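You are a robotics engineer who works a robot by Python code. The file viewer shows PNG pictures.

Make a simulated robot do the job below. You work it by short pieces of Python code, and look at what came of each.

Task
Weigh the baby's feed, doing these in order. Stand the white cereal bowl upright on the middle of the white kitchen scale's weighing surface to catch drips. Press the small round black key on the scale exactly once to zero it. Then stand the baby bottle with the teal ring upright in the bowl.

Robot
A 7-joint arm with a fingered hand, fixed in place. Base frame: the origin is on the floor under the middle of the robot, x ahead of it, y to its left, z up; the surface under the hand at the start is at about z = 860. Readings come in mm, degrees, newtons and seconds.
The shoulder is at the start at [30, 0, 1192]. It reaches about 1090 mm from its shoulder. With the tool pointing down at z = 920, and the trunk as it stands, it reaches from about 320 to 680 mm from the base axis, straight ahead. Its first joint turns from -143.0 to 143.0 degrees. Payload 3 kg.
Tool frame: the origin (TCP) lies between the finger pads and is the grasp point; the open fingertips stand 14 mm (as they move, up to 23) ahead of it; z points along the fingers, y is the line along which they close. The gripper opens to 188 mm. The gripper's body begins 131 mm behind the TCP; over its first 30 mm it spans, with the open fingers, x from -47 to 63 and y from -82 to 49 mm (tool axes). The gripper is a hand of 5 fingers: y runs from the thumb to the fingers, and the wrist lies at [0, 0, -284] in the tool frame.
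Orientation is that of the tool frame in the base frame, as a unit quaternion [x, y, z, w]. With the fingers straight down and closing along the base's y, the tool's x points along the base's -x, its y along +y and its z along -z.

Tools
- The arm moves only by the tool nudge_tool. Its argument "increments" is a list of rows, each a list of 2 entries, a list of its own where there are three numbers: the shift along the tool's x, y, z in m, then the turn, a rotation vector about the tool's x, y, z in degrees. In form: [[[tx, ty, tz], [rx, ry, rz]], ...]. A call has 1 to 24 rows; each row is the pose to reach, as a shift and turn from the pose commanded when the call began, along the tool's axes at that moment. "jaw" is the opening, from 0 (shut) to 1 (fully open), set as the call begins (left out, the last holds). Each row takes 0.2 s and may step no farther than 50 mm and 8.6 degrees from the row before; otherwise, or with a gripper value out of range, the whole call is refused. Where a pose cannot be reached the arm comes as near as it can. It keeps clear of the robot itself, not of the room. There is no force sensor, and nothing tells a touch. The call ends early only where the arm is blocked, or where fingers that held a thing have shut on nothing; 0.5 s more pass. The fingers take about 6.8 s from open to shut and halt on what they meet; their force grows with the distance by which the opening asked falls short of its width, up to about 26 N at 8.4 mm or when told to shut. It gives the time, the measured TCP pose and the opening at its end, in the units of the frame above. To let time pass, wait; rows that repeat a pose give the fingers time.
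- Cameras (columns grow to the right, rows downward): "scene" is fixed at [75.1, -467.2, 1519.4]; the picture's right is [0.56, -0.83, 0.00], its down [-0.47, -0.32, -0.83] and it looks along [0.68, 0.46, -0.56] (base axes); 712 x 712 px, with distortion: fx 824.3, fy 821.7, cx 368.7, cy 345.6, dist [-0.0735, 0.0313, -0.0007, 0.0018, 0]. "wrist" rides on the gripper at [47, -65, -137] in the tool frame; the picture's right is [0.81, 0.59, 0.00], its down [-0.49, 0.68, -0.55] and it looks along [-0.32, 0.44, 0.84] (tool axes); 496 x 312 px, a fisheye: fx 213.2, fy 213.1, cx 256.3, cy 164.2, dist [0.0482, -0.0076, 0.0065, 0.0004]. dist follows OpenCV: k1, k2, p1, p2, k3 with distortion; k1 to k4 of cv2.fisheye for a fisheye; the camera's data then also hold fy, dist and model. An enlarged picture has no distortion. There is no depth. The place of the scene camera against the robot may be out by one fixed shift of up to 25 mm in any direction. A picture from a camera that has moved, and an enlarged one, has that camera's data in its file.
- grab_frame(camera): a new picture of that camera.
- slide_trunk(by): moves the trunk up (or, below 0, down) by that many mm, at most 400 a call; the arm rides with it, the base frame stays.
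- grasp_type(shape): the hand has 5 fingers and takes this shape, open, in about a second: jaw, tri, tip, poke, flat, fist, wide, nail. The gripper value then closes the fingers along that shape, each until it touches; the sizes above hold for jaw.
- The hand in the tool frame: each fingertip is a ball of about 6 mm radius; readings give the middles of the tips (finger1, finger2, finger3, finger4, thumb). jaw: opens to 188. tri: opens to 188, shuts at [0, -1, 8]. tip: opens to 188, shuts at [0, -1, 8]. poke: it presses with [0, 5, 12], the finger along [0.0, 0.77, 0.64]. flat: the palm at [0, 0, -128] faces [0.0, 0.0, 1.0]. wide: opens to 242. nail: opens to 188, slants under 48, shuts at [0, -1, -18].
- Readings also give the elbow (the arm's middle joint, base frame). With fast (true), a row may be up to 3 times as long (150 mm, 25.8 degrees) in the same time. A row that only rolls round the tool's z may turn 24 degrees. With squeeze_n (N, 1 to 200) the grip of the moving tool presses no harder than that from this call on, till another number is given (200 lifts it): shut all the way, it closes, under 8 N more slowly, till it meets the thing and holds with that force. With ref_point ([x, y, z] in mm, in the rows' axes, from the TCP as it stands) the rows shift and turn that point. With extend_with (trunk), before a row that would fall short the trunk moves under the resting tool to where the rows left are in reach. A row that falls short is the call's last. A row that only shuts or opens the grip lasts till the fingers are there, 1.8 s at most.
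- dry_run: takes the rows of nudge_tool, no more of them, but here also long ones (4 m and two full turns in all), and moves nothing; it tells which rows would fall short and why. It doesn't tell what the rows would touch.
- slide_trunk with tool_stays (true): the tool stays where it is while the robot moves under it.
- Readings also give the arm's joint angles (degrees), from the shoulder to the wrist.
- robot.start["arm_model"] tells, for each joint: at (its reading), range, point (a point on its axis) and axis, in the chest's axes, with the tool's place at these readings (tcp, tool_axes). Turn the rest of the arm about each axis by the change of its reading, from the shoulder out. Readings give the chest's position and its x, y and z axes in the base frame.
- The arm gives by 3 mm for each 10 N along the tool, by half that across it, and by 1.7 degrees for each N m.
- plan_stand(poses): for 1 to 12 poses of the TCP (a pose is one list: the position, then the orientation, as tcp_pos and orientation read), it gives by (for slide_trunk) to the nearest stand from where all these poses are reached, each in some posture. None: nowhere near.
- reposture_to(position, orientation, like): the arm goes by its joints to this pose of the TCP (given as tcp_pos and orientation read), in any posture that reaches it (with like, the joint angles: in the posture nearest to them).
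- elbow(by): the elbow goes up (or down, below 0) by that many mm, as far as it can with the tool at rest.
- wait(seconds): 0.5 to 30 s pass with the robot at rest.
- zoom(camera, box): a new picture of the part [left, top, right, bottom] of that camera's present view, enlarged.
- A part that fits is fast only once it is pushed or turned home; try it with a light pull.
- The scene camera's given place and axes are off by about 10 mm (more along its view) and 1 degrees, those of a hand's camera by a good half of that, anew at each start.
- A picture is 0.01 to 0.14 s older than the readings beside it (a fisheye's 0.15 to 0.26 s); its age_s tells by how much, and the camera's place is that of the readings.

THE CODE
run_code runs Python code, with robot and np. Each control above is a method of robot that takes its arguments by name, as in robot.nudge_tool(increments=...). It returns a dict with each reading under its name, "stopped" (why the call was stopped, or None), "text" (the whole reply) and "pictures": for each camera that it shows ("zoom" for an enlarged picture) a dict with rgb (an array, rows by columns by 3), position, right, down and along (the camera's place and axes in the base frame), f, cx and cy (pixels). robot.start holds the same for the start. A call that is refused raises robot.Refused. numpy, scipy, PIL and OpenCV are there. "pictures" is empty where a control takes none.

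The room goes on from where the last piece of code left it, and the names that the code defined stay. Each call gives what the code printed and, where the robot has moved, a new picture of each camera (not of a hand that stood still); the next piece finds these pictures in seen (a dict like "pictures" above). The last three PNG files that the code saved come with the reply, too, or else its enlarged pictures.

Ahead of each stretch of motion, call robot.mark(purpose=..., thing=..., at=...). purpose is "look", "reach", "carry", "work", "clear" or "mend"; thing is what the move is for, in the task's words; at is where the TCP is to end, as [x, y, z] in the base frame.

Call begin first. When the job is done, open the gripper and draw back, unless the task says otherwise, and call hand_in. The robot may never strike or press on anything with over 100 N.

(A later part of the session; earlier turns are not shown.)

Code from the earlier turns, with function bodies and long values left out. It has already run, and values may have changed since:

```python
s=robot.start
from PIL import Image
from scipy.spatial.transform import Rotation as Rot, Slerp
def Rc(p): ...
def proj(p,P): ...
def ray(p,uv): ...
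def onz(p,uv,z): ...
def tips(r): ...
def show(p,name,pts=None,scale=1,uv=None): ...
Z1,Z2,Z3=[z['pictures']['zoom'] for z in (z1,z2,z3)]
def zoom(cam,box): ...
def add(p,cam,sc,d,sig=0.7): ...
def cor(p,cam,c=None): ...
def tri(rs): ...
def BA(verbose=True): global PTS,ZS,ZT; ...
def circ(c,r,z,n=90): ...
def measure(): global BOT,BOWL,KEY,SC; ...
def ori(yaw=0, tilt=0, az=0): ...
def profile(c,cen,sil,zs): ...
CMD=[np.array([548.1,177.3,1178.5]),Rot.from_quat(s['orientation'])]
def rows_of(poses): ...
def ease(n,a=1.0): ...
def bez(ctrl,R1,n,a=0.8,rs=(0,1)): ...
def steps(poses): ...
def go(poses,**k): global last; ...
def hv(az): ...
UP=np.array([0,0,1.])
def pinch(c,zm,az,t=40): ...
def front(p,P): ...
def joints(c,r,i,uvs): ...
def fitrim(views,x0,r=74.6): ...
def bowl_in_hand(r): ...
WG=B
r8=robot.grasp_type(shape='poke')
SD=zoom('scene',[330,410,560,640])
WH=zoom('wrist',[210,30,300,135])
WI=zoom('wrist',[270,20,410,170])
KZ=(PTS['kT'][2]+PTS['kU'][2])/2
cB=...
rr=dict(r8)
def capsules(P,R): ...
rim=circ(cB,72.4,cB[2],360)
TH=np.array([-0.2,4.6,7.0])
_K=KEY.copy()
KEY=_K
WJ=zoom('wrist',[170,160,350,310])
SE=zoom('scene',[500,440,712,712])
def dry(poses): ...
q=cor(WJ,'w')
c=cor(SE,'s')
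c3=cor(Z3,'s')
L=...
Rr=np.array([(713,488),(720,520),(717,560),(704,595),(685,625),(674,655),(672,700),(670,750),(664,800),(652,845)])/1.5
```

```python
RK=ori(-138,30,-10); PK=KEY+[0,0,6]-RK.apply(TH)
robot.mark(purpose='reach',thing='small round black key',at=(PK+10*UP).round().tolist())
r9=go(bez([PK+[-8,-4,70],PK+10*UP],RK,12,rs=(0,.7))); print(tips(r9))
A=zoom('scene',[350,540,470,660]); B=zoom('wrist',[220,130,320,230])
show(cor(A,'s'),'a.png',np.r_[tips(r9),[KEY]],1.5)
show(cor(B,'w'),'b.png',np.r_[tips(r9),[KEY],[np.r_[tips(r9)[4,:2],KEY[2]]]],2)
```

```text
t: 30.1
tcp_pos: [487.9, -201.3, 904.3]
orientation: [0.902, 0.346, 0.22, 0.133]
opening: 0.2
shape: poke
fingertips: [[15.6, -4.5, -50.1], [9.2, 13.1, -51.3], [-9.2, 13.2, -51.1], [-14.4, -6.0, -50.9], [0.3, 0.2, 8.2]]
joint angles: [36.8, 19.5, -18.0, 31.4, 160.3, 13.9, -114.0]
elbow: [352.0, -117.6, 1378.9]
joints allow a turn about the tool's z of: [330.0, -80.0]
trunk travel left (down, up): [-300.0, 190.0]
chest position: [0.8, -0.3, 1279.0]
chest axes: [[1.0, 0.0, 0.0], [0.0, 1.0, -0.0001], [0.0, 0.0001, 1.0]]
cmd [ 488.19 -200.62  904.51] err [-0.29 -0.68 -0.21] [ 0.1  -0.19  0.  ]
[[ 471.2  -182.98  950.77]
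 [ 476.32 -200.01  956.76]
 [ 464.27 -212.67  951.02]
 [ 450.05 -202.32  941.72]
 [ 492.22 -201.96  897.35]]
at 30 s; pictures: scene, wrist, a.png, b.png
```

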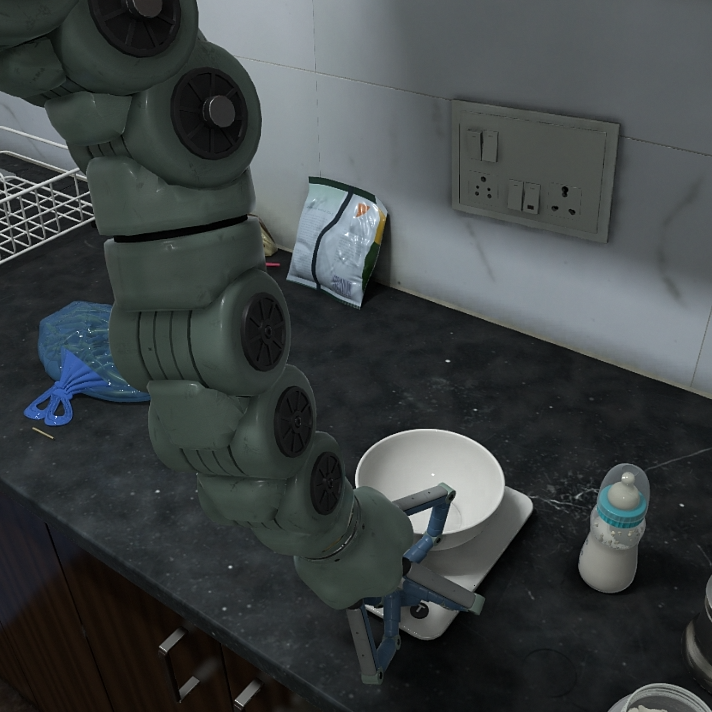

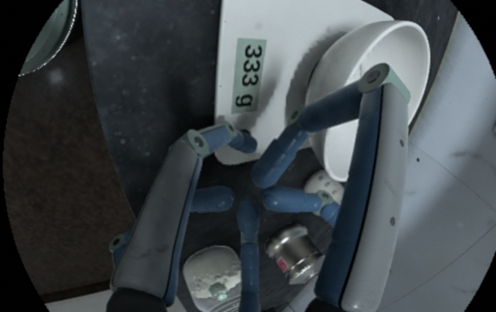

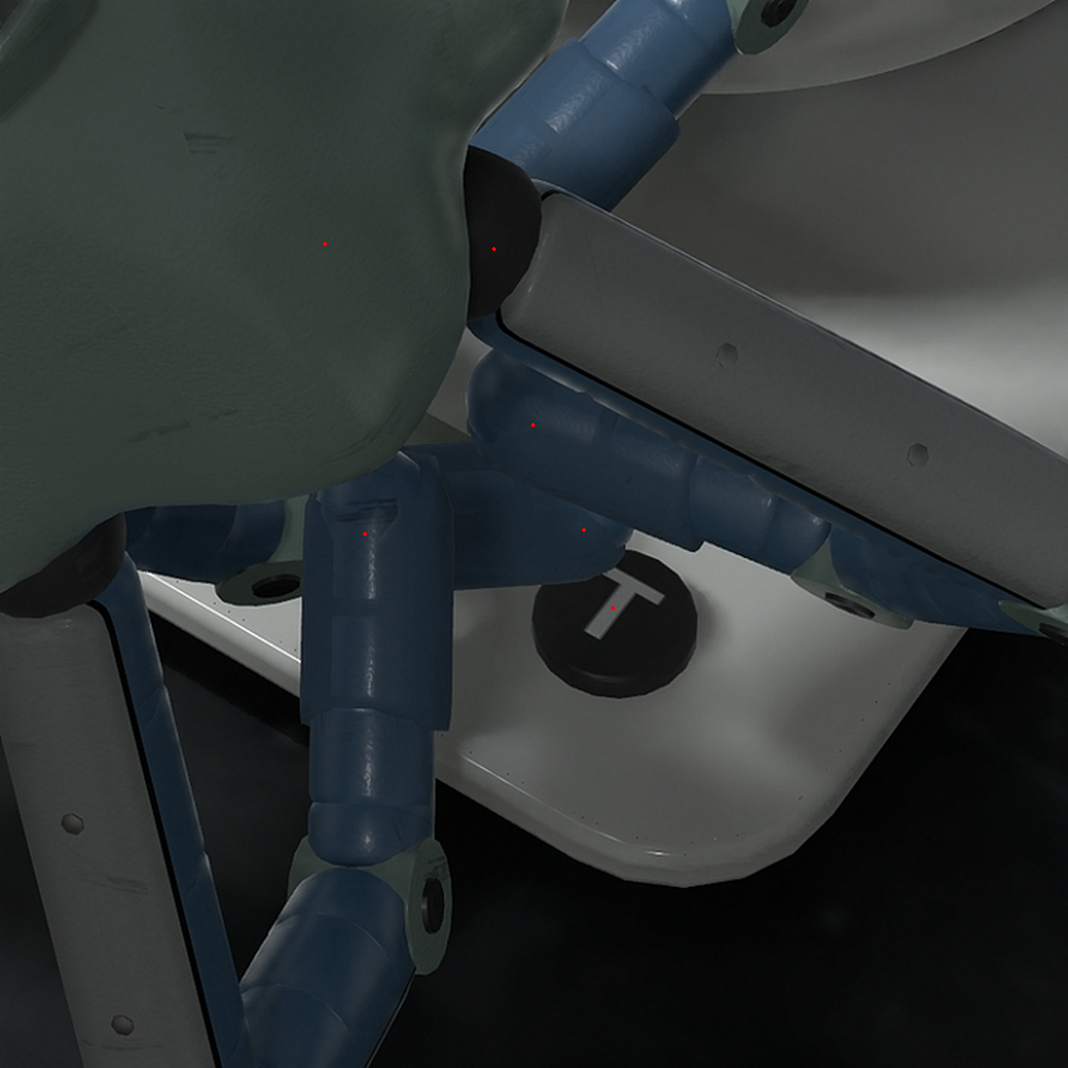

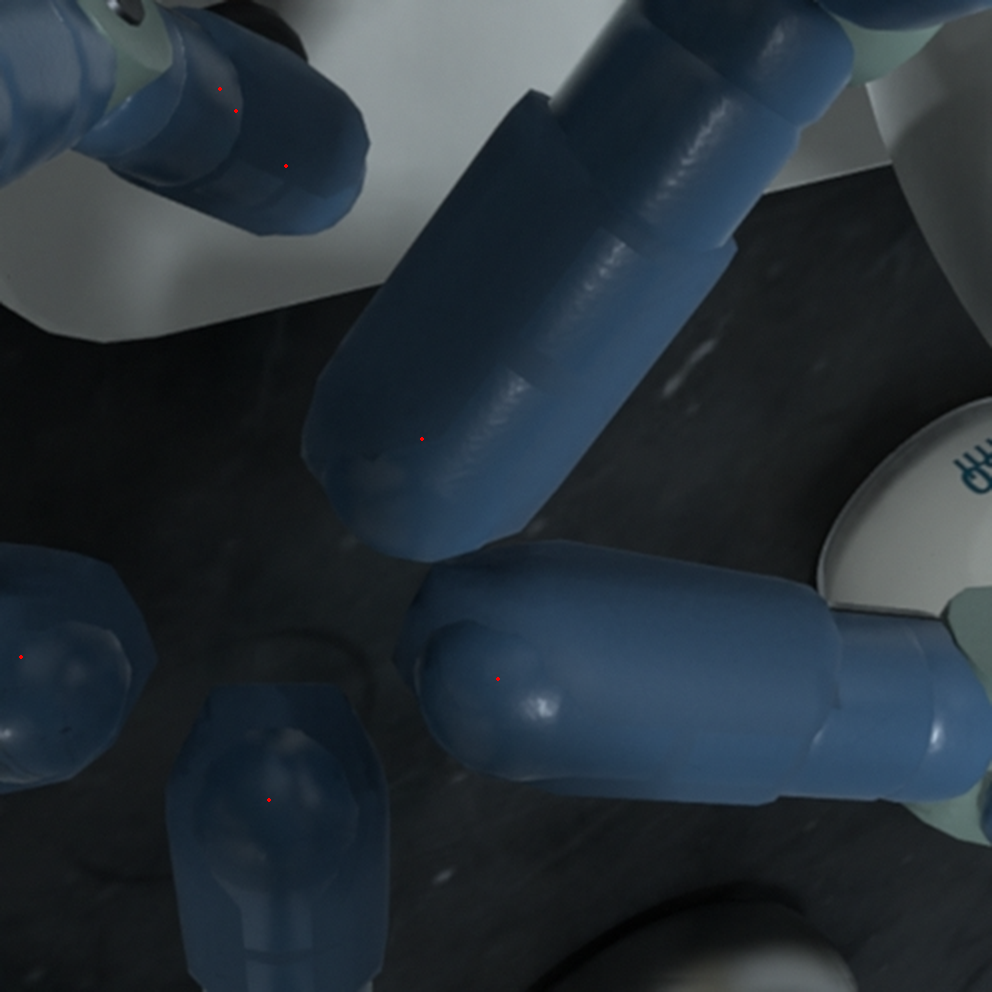

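```python
Pk=CMD[0]+np.array([3.3,-3.6,-10.0])
robot.mark(purpose='work',thing='small round black key',at=Pk.round().tolist())
r10=go([(Pk+7.5*UP,RK),(Pk+4.5*UP,RK),(Pk+2*UP,RK),(Pk,RK)]); print(tips(r10))
A=zoom('scene',[380,570,460,650]); B=zoom('wrist',[200,30,340,170])
show(cor(A,'s'),'a.png',np.r_[tips(r10),[KEY]],1)
show(cor(B,'w'),'b.png',None,1.5)
```

```text
t: 31.4
tcp_pos: [491.4, -204.0, 895.0]
orientation: [0.902, 0.346, 0.221, 0.133]
opening: 0.2
shape: poke
fingertips: [[15.6, -4.5, -50.1], [9.2, 13.1, -51.3], [-9.2, 13.2, -51.1], [-14.4, -6.0, -50.9], [0.3, 0.2, 8.2]]
joint angles: [38.2, 20.2, -18.6, 30.9, 161.2, 13.8, -114.4]
elbow: [355.4, -122.2, 1368.1]
joints allow a turn about the tool's z of: [340.0, -80.0]
trunk travel left (down, up): [-300.0, 190.0]
chest position: [0.8, -0.4, 1278.8]
chest axes: [[1.0, 0.0, 0.0], [0.0, 1.0, 0.0], [0.0, 0.0, 1.0]]
cmd [ 491.49 -204.22  894.51] err [-0.09  0.22  0.49] [ 0.06 -0.08  0.02]
[[ 474.61 -185.72  941.45]
 [ 479.73 -202.75  947.44]
 [ 467.69 -215.41  941.66]
 [ 453.48 -205.06  932.35]
 [ 495.74 -204.65  888.06]]
at 31 s; pictures: scene, wrist, a.png, b.png
```

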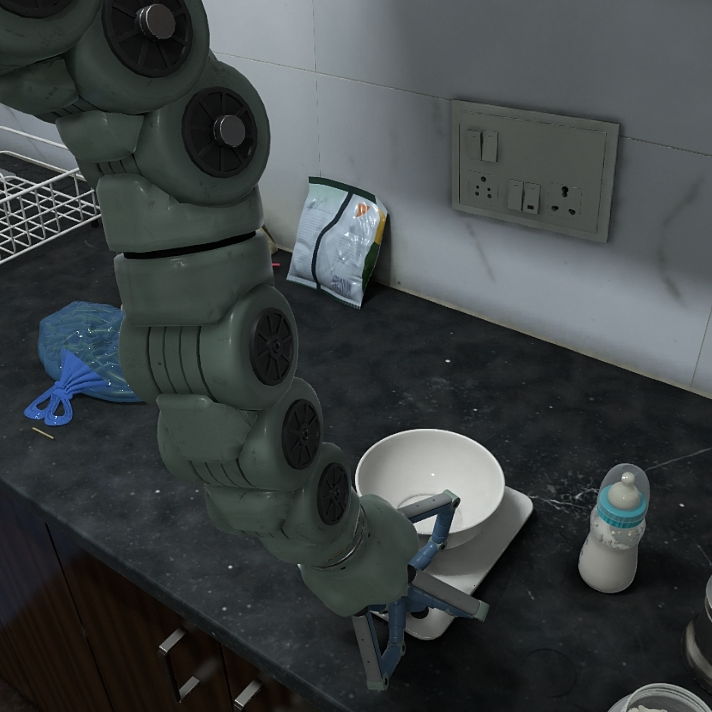

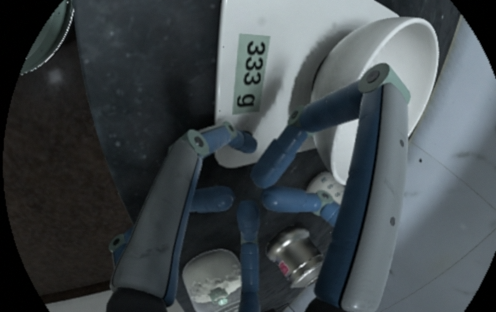

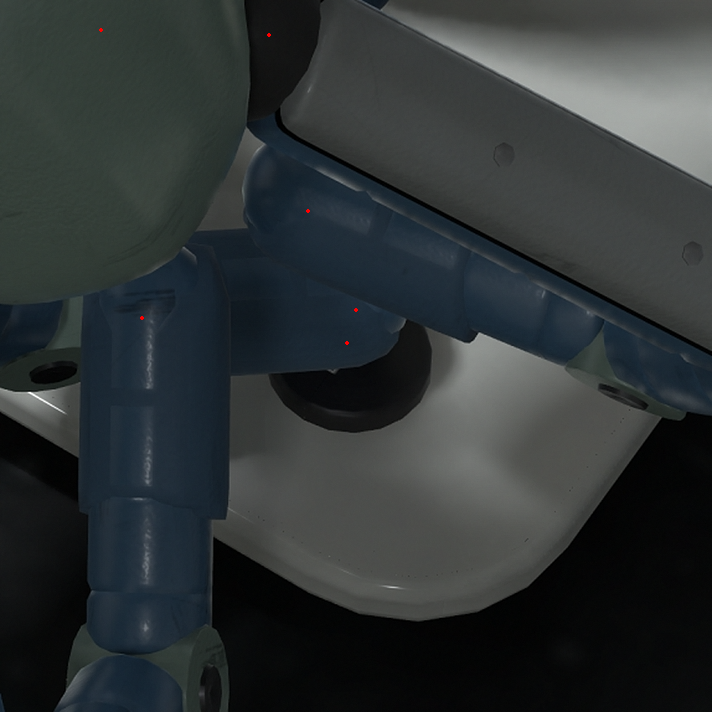

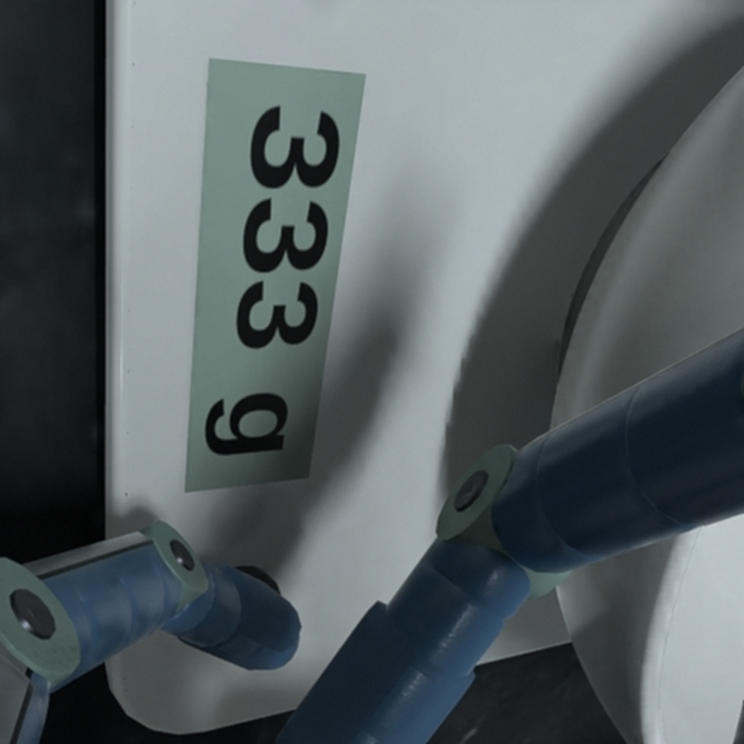

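```python
A0=A;B0=B
Pk=Pk+np.array([0,-0.5,-2.5])
r11=go([(Pk+1.2*UP,RK),(Pk,RK)]); print(tips(r11))
A=zoom('scene',[380,570,460,650]); B=zoom('wrist',[200,30,340,170])
def br(a): return (255*(a/255.)**0.55).astype('uint8')
Image.fromarray(br(np.hstack([A0['rgb'][200:500,200:500],A['rgb'][200:500,200:500]]))).resize((1200,600)).save('a.png')
show(cor(B,'w'),'b.png',None,1.5)
```

```text
t: 32.2
tcp_pos: [491.3, -203.5, 892.6]
orientation: [0.902, 0.346, 0.221, 0.133]
opening: 0.2
shape: poke
fingertips: [[15.6, -4.5, -50.1], [9.2, 13.1, -51.3], [-9.2, 13.2, -51.1], [-14.4, -6.0, -50.9], [-1.3, 0.4, 6.7]]
joint angles: [38.4, 20.3, -18.8, 30.8, 161.5, 13.8, -114.5]
elbow: [351.2, -120.0, 1367.9]
joints allow a turn about the tool's z of: [340.0, -80.0]
trunk travel left (down, up): [-300.0, 190.0]
chest position: [0.8, -0.4, 1278.8]
chest axes: [[1.0, 0.0, 0.0], [0.0, 1.0, 0.0], [0.0, 0.0, 1.0]]
cmd [ 491.49 -204.72  892.01] err [-0.19  1.22  0.59] [ 0.06 -0.08  0.02]
[[ 474.51 -185.22  939.05]
 [ 479.63 -202.25  945.04]
 [ 467.59 -214.91  939.26]
 [ 453.38 -204.56  929.95]
 [ 493.95 -205.26  886.55]]
at 32 s; pictures: scene, wrist, a.png, b.png
```

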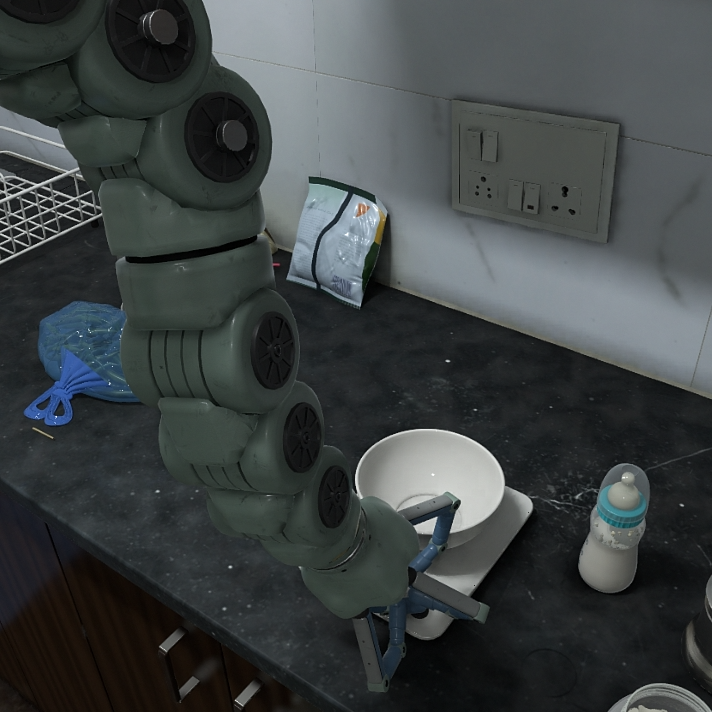

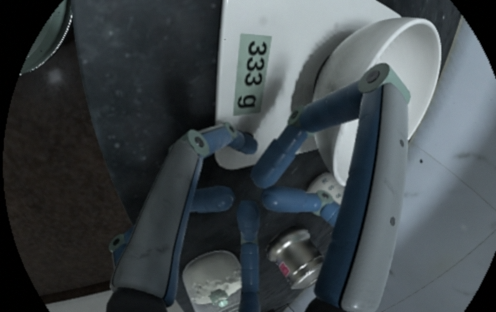

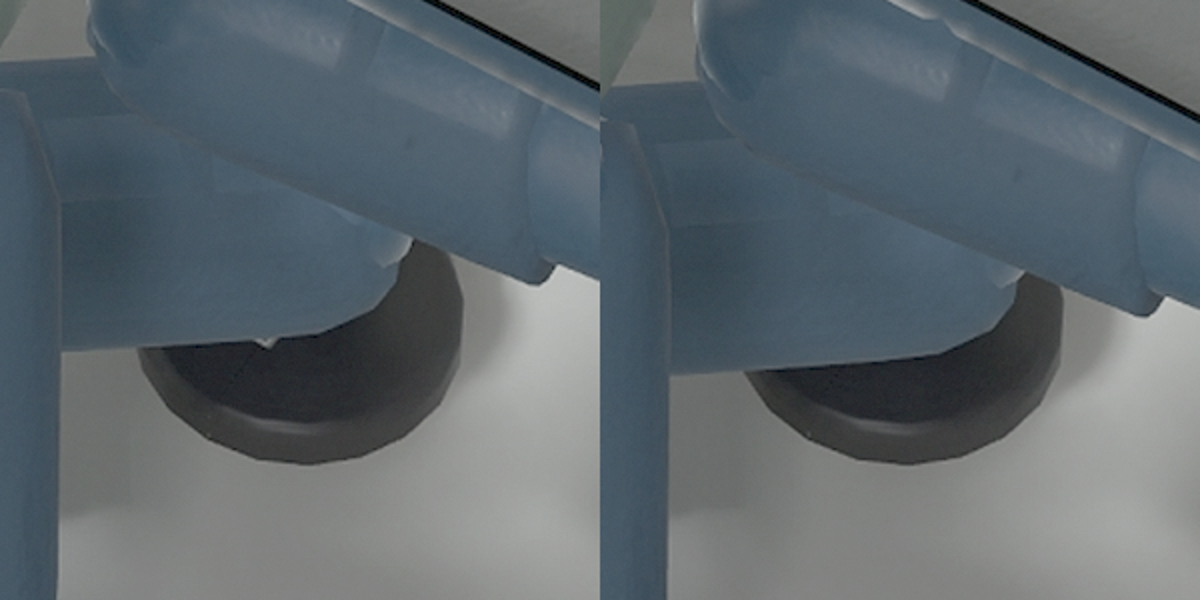

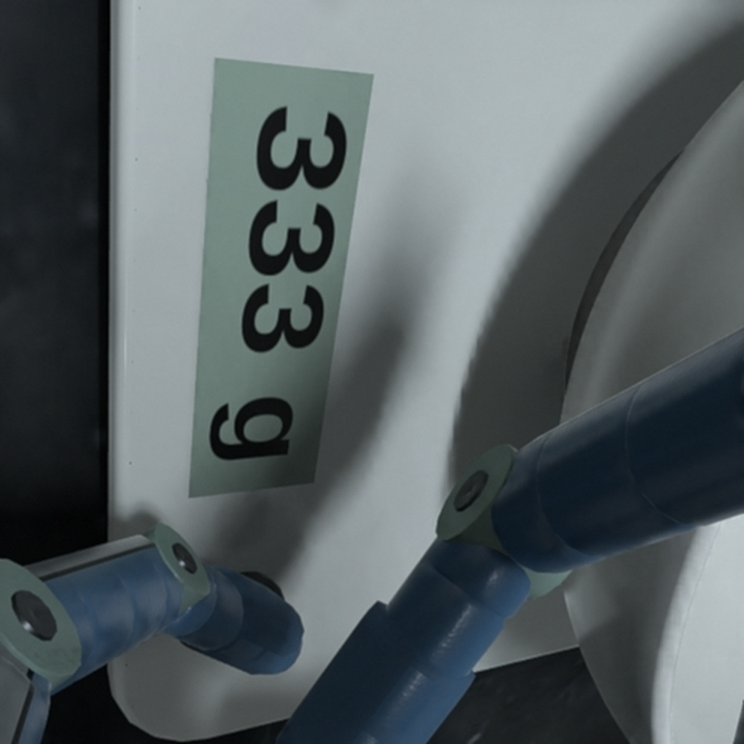

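```python
Pk=Pk+np.array([-0.7,0.3,-3.5])
r12=go([(Pk+1.7*UP,RK),(Pk,RK)]); print(tips(r12))
A=zoom('scene',[380,570,460,650]); B=zoom('wrist',[200,30,340,170])
Image.fromarray(br(np.hstack([A0['rgb'][200:500,200:500],A['rgb'][200:500,200:500]]))).resize((1200,600)).save('a.png')
show(cor(B,'w'),'b.png',None,1.5)
```

```text
t: 33.1
tcp_pos: [489.3, -202.3, 891.1]
orientation: [0.901, 0.347, 0.221, 0.133]
opening: 0.2
shape: poke
fingertips: [[15.6, -4.5, -50.1], [9.2, 13.1, -51.3], [-9.2, 13.2, -51.1], [-14.4, -6.0, -50.9], [-0.4, 2.1, 6.6]]
joint angles: [38.5, 20.5, -19.1, 30.8, 162.3, 13.9, -114.6]
elbow: [355.2, -123.4, 1360.5]
joints allow a turn about the tool's z of: [340.0, -80.0]
trunk travel left (down, up): [-300.0, 190.0]
chest position: [0.6, -0.3, 1278.9]
chest axes: [[1.0, 0.0, 0.0001], [0.0, 1.0, -0.0001], [-0.0001, 0.0001, 1.0]]
cmd [ 490.79 -204.42  888.51] err [-1.49  2.12  2.59] [ 0.07 -0.04 -0.12]
[[ 472.45 -184.03  937.53]
 [ 477.62 -201.04  943.54]
 [ 465.61 -213.74  937.77]
 [ 451.38 -203.42  928.45]
 [ 493.47 -204.66  886.08]]
at 33 s; pictures: scene, wrist, a.png, b.png
```

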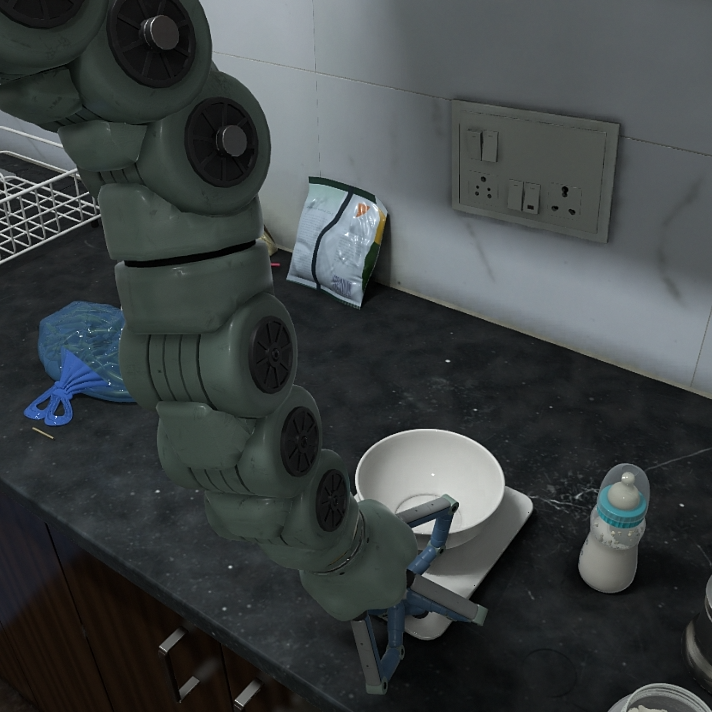

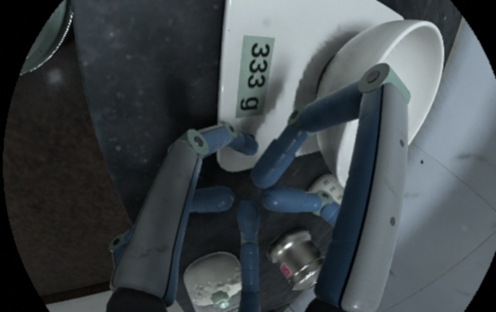

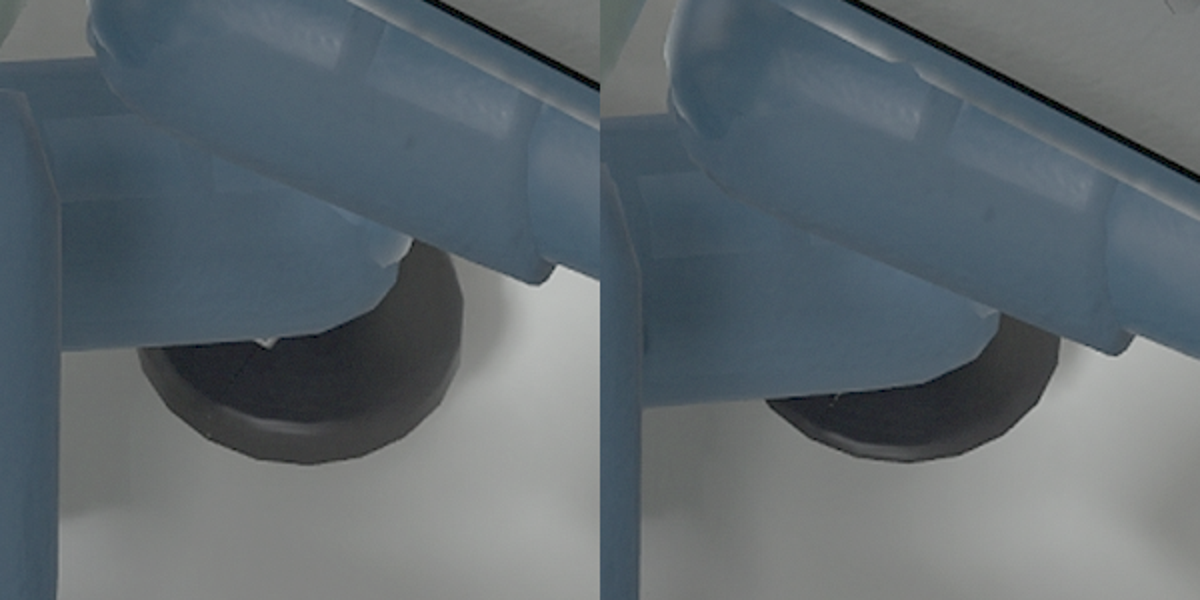

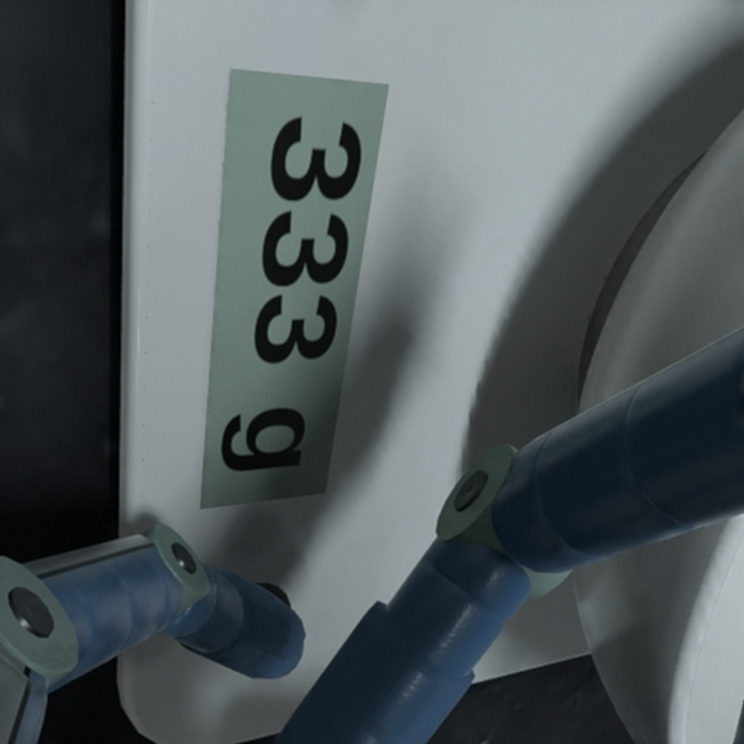

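```python
MID=np.array([530,-245,1035.]); RM=ori(-148,16,-24)
p=bez([CMD[0]+[-4,2,45],CMD[0]+[0,-5,115],MID],RM,12,a=1.0,rs=(.3,1)); print(steps(p))
for tb in (9,10,12):
    RB=ori(-153,tb,-27)
    t=dry(p+[(np.array([635,-321,1040.]),RB),(np.array([648,-327,929.]),RB),(np.array([647,-327,1040.]),RB),(np.array([590,-152,1040.]),ori(-141,tb,-15)),(np.array([590,-152,955.]),ori(-141,tb,-15))])
if 'every row' in dry(p):
    robot.mark(purpose='clear',thing='small round black key',at=MID.round().tolist())
    r13=go(p)
    A=zoom('scene',[280,400,550,670]); show(A,'a.png')
```

```text
(np.float64(21.001757425142586), np.float64(3.082535497208867))
would fall short: row 13, 14, 15, 16 (row 13: joint 5 at its end (1 is at the shoulder); short by 48.0 mm and 3.0 degrees; another posture of the arm reaches the last pose; with extend_with the robot looks for a place from which the rows are in reach)
would fall short: row 13, 14, 15, 16 (row 13: joint 5 at its end (1 is at the shoulder); short by 45.0 mm and 3.0 degrees; another posture of the arm reaches the last pose; with extend_with the robot looks for a place from which the rows are in reach)
would fall short: row 13, 14, 15, 16 (row 13: joint 5 at its end (1 is at the shoulder); short by 39.0 mm and 2.0 degrees; another posture of the arm reaches the last pose; with extend_with the robot looks for a place from which the rows are in reach)
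every row is in reach
t: 36.0
tcp_pos: [529.5, -244.5, 1034.0]
orientation: [0.952, 0.273, 0.109, 0.09]
opening: 0.2
shape: poke
fingertips: [[15.6, -4.5, -50.1], [9.2, 13.1, -51.3], [-9.2, 13.2, -51.1], [-14.4, -6.0, -50.9], [0.0, -0.1, 7.6]]
joint angles: [9.7, 14.4, 19.8, 22.8, 131.7, -10.1, -124.4]
elbow: [312.6, -186.6, 1494.1]
joints allow a turn about the tool's z of: [310.0, -50.0]
trunk travel left (down, up): [-300.0, 190.0]
chest position: [0.2, -0.3, 1276.7]
chest axes: [[1.0, 0.0, 0.0001], [0.0, 1.0, 0.0001], [-0.0001, -0.0001, 1.0]]
cmd [ 530. -245. 1035.] err [-0.5  0.5 -1. ] [-0.13  0.24  0.02]
at 36 s; pictures: scene, wrist, a.png
```

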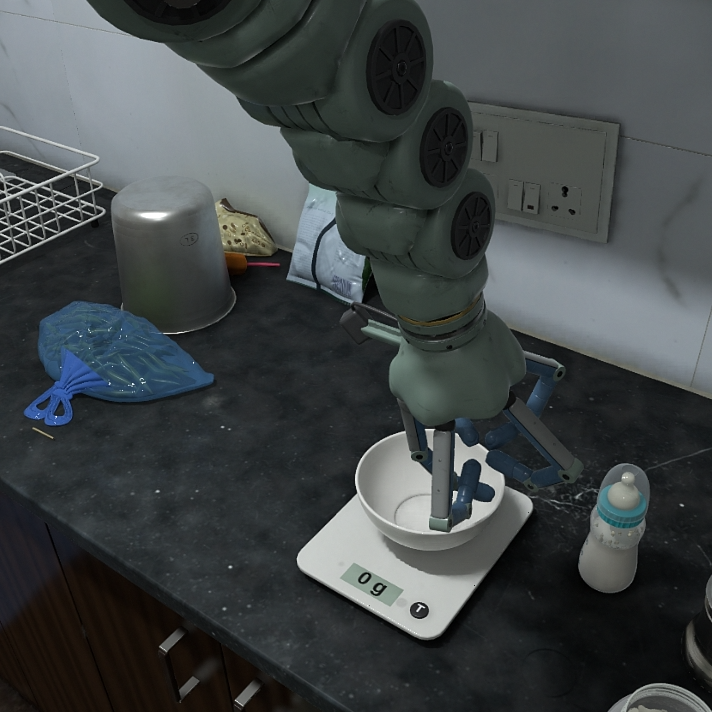

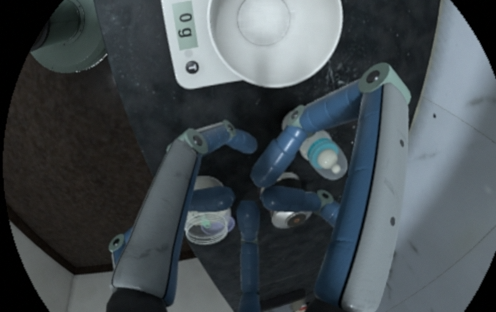

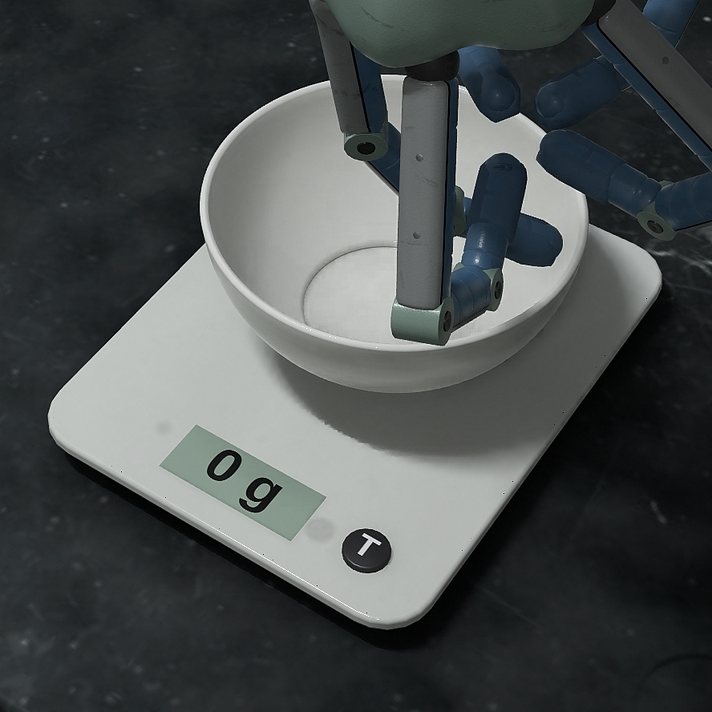

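```python
SF=A
WK=zoom('wrist',[275,100,365,190]); WL=zoom('wrist',[200,0,350,100])
show(cor(WK,'w'),'b.png',np.r_[circ(BOT,BOT[3],BOT[2],40),circ(BOT,BOT[6],BOT[5],12),circ(BOT,BOT[4],ZT+3,40)],2)
show(cor(WL,'w'),'c.png',np.r_[circ(cB,74.6,cB[2],60),circ(cB,34,ZS+9,40)],2)
show(cor(SF,'s'),'a.png',np.r_[circ(cB,74.6,cB[2],60),circ(cB,34,ZS+9,40)],1.5)
for yb in (-153,-135,-117):
  for tb in (10,13,16):
    RB=ori(yb,tb,-27); print(yb,tb,end=' ')
    p=bez([[590,-290,1060],[640,-323,1045]],RB,10)
    t=dry(p+[(np.array([648,-327,929.]),RB),(np.array([647,-327,1030.]),RB),(np.array([590,-152,1040.]),ori(yb+12,tb,-15)),(np.array([590,-152,955.]),ori(yb+12,tb,-15))])
```

```text
-153 10 would fall short: row 7, 8, 9, 10, 11, 12, 13 (row 7: joint 5 at its end (1 is at the shoulder); short by 18.0 mm and 1.0 degrees; another posture of the arm reaches the last pose; with extend_with the robot looks for a place from which the rows are in reach)
-153 13 would fall short: row 7, 8, 9, 10, 11, 12, 13 (row 7: joint 5 at its end (1 is at the shoulder); short by 9.0 mm and 0.0 degrees; another posture of the arm reaches the last pose; with extend_with the robot looks for a place from which the rows are in reach)
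-153 16 would fall short: row 8, 9, 10, 11, 12, 13 (row 8: joint 5 at its end (1 is at the shoulder); short by 13.0 mm and 0.0 degrees; another posture of the arm reaches the last pose; with extend_with the robot looks for a place from which the rows are in reach)
-135 10 would fall short: row 7, 8, 9, 10, 11, 12, 13 (row 7: joint 5 at its end (1 is at the shoulder); short by 18.0 mm and 2.0 degrees; another posture of the arm reaches the last pose; with extend_with the robot looks for a place from which the rows are in reach)
-135 13 would fall short: row 7, 8, 9, 10, 11, 12, 13 (row 7: joint 5 at its end (1 is at the shoulder); short by 9.0 mm and 1.0 degrees; another posture of the arm reaches the last pose; with extend_with the robot looks for a place from which the rows are in reach)
-135 16 would fall short: row 8, 9, 10, 11, 12, 13 (row 8: joint 5 at its end (1 is at the shoulder); short by 13.0 mm and 1.0 degrees; another posture of the arm reaches the last pose; with extend_with the robot looks for a place from which the rows are in reach)
-117 10 would fall short: row 7, 8, 9, 10, 11, 12, 13, 14 (row 7: joint 5, 7 at its end (1 is at the shoulder); short by 20.0 mm and 4.0 degrees; another posture of the arm reaches the last pose; with extend_with the robot looks for a place from which the rows are in reach)
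-117 13 would fall short: row 7, 8, 9, 10, 11, 12, 13 (row 7: joint 5, 7 at its end (1 is at the shoulder); short by 14.0 mm and 3.0 degrees; another posture of the arm reaches the last pose; with extend_with the robot looks for a place from which the rows are in reach)
-117 16 would fall short: row 7, 8, 9, 10, 11, 12, 13 (row 7: joint 5, 7 at its end (1 is at the shoulder); short by 8.0 mm and 2.0 degrees; another posture of the arm reaches the last pose; with extend_with the robot looks for a place from which the rows are in reach)
at 36 s; pictures: scene, wrist, b.png, c.png, a.png
```

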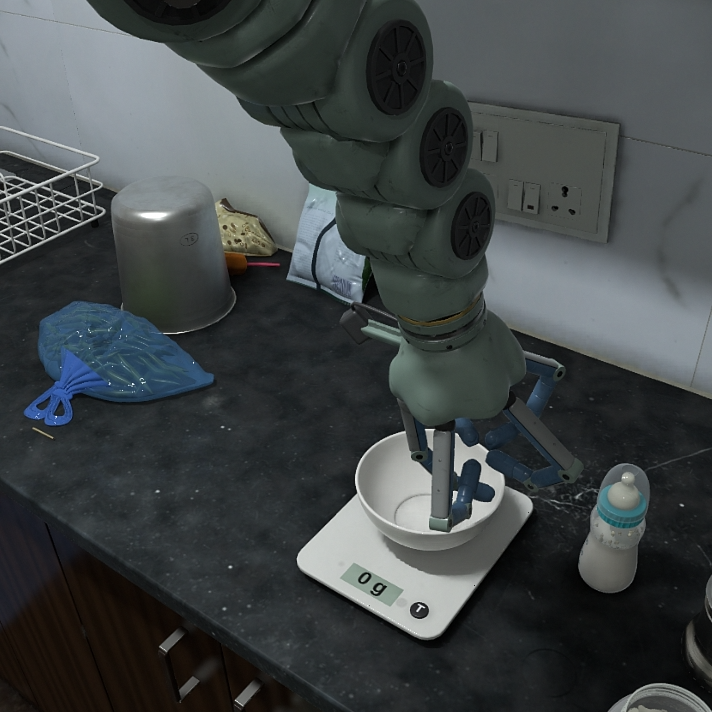

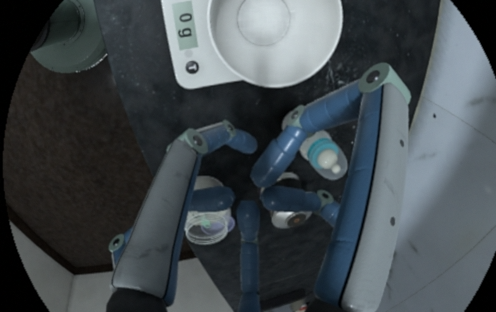

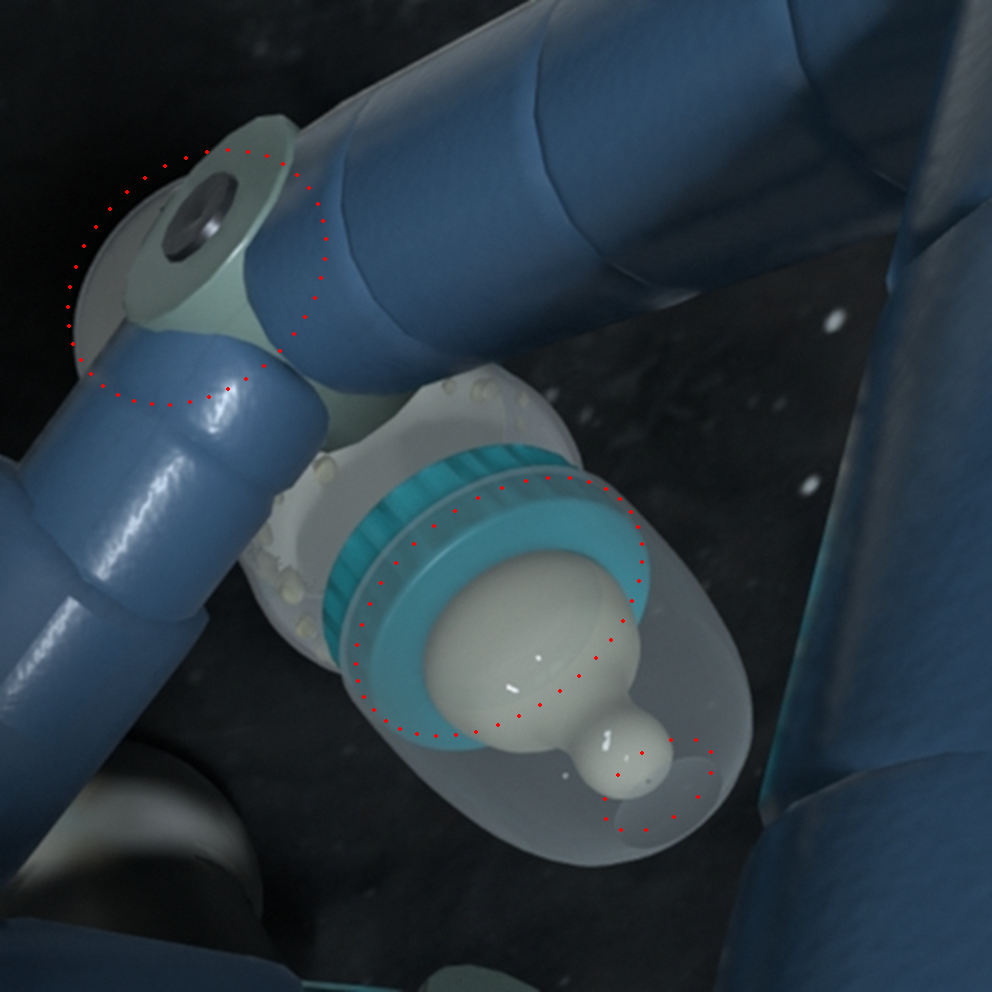

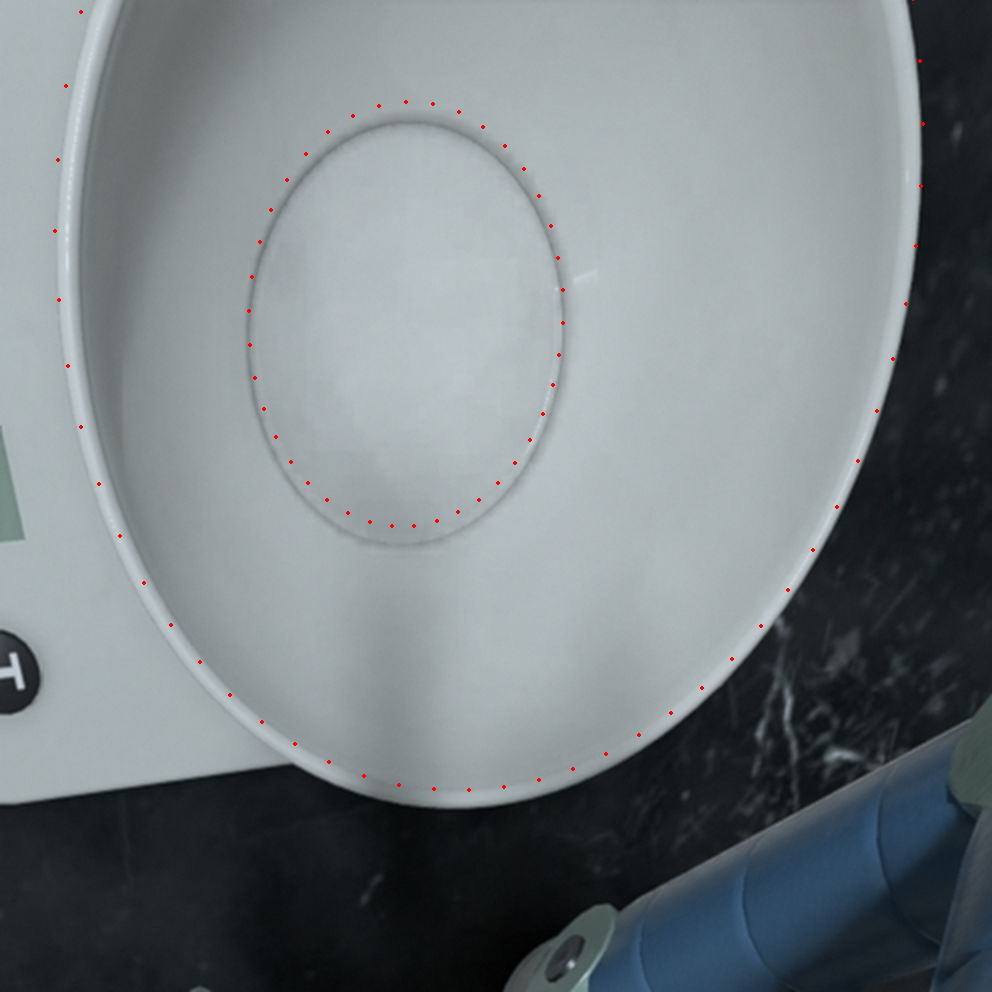

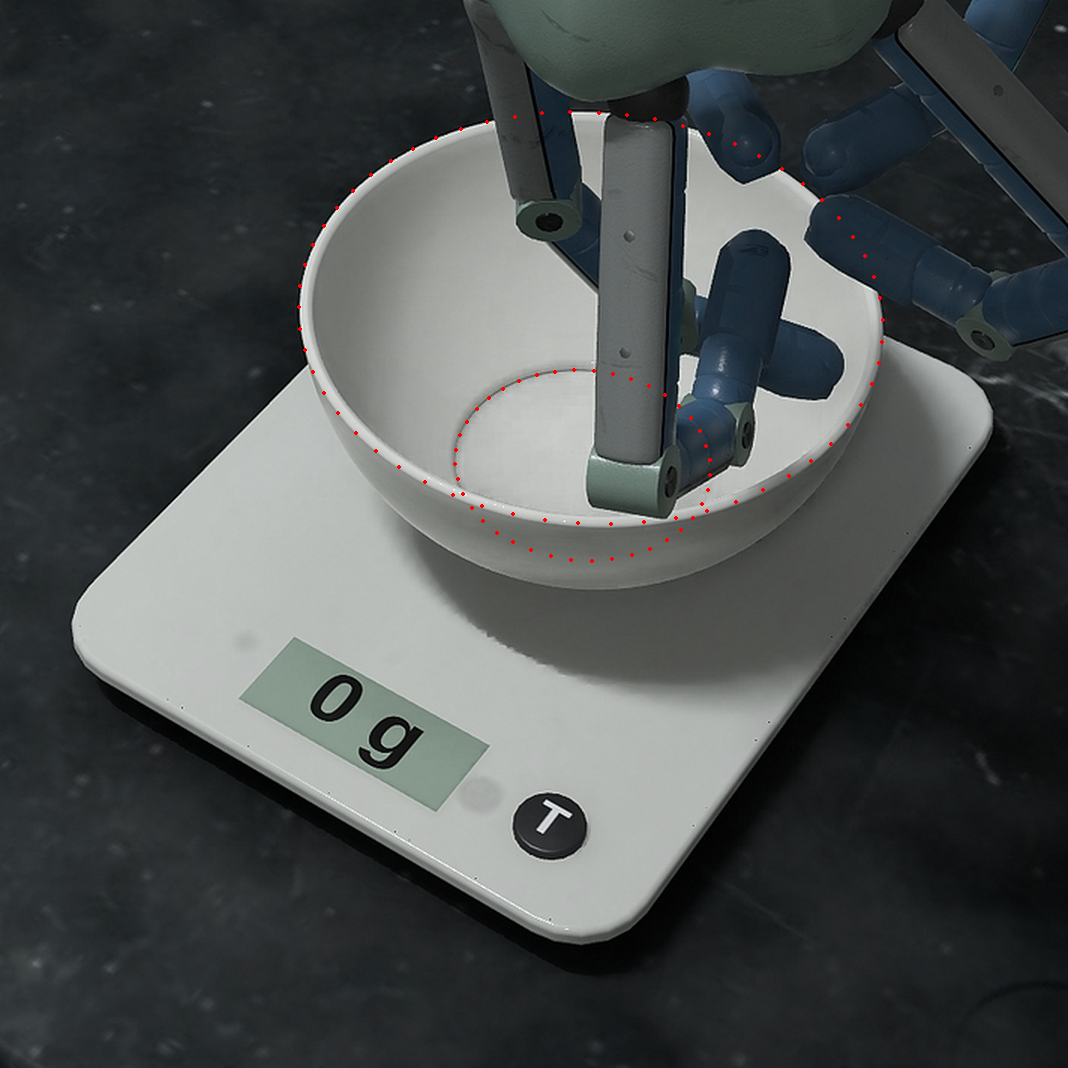

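```python
AM=s['arm_model']
def FK(q,chest=np.array([0.4,-0.5,1277.])):
    R=Rot.identity();t=np.zeros(3)
    for qi,a0,pt,ax in zip(q,AM['at'],AM['point'],AM['axis']):
        Ri=Rot.from_rotvec(np.array(ax)*np.radians(qi-a0));pt=np.array(pt)
        t=t+R.apply(pt-Ri.apply(pt));R=R*Ri
    return R.apply(AM['tcp'])+t+chest,R*Rot.from_matrix(np.array(AM['tool_axes']).T)
print(FK(r13['joint angles'])[0],FK(r13['joint angles'])[1].as_quat())
for tb,a in ((14,-55),(14,-70),(17,-60),(17,-75),(20,-50),(20,-70),(14,0),(17,10),(20,-27),(24,-27)):
    RB=ori(-153,tb,a); print(tb,a,end=' ')
    p=bez([[590,-290,1050],[642,-323,1030]],RB,10)
    t=dry(p+[(np.array([648,-327,929.]),RB),(np.array([647,-327,1025.]),RB),(np.array([590,-152,1035.]),ori(-141,tb,a+12)),(np.array([590,-152,955.]),ori(-141,tb,a+12))])
```

```text
[ 577.51 -231.52 1197.54] [0.95 0.27 0.11 0.09]
14 -55 would fall short: row 8, 9, 10, 11, 12 (row 8: joint 5 at its end (1 is at the shoulder); short by 10.0 mm and 1.0 degrees; another posture of the arm reaches the last pose; with extend_with the robot looks for a place from which the rows are in reach)
14 -70 would fall short: row 8, 9, 10, 11, 12 (row 8: joint 5 at its end (1 is at the shoulder); short by 9.0 mm and 1.0 degrees; another posture of the arm reaches the last pose; with extend_with the robot looks for a place from which the rows are in reach)
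17 -60 would fall short: row 11, 12 (row 11: joint 5 at its end (1 is at the shoulder); short by 102.0 mm and 0.0 degrees; another posture of the arm reaches the last pose; with extend_with the robot looks for a place from which the rows are in reach)
17 -75 would fall short: row 11, 12 (row 11: joint 5 at its end (1 is at the shoulder); short by 101.0 mm and 0.0 degrees; another posture of the arm reaches the last pose; with extend_with the robot looks for a place from which the rows are in reach)
20 -50 would fall short: row 11, 12 (row 11: joint 5 at its end (1 is at the shoulder); short by 44.0 mm and 0.0 degrees; another posture of the arm reaches the last pose; with extend_with the robot looks for a place from which the rows are in reach)
20 -70 every row is in reach
14 0 would fall short: row 6, 7, 8, 9, 10, 11, 12, 13 (row 6: joint 5 at its end (1 is at the shoulder); short by 8.0 mm and 1.0 degrees; another posture of the arm reaches the last pose; with extend_with the robot looks for a place from which the rows are in reach)
17 10 would fall short: row 6, 7, 8, 9, 10, 11, 12, 13 (row 6: joint 5 at its end (1 is at the shoulder); short by 12.0 mm and 1.0 degrees; another posture of the arm reaches the last pose; with extend_with the robot looks for a place from which the rows are in reach)
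20 -27 would fall short: row 9, 10, 11, 12 (row 9: joint 5 at its end (1 is at the shoulder); short by 12.0 mm and 0.0 degrees; another posture of the arm reaches the last pose; with extend_with the robot looks for a place from which the rows are in reach)
24 -27 would fall short: row 11, 12 (row 11: joint 5 at its end (1 is at the shoulder); short by 93.0 mm and 0.0 degrees; another posture of the arm reaches the last pose; with extend_with the robot looks for a place from which the rows are in reach)
at 36 s; pictures: scene, wrist
```

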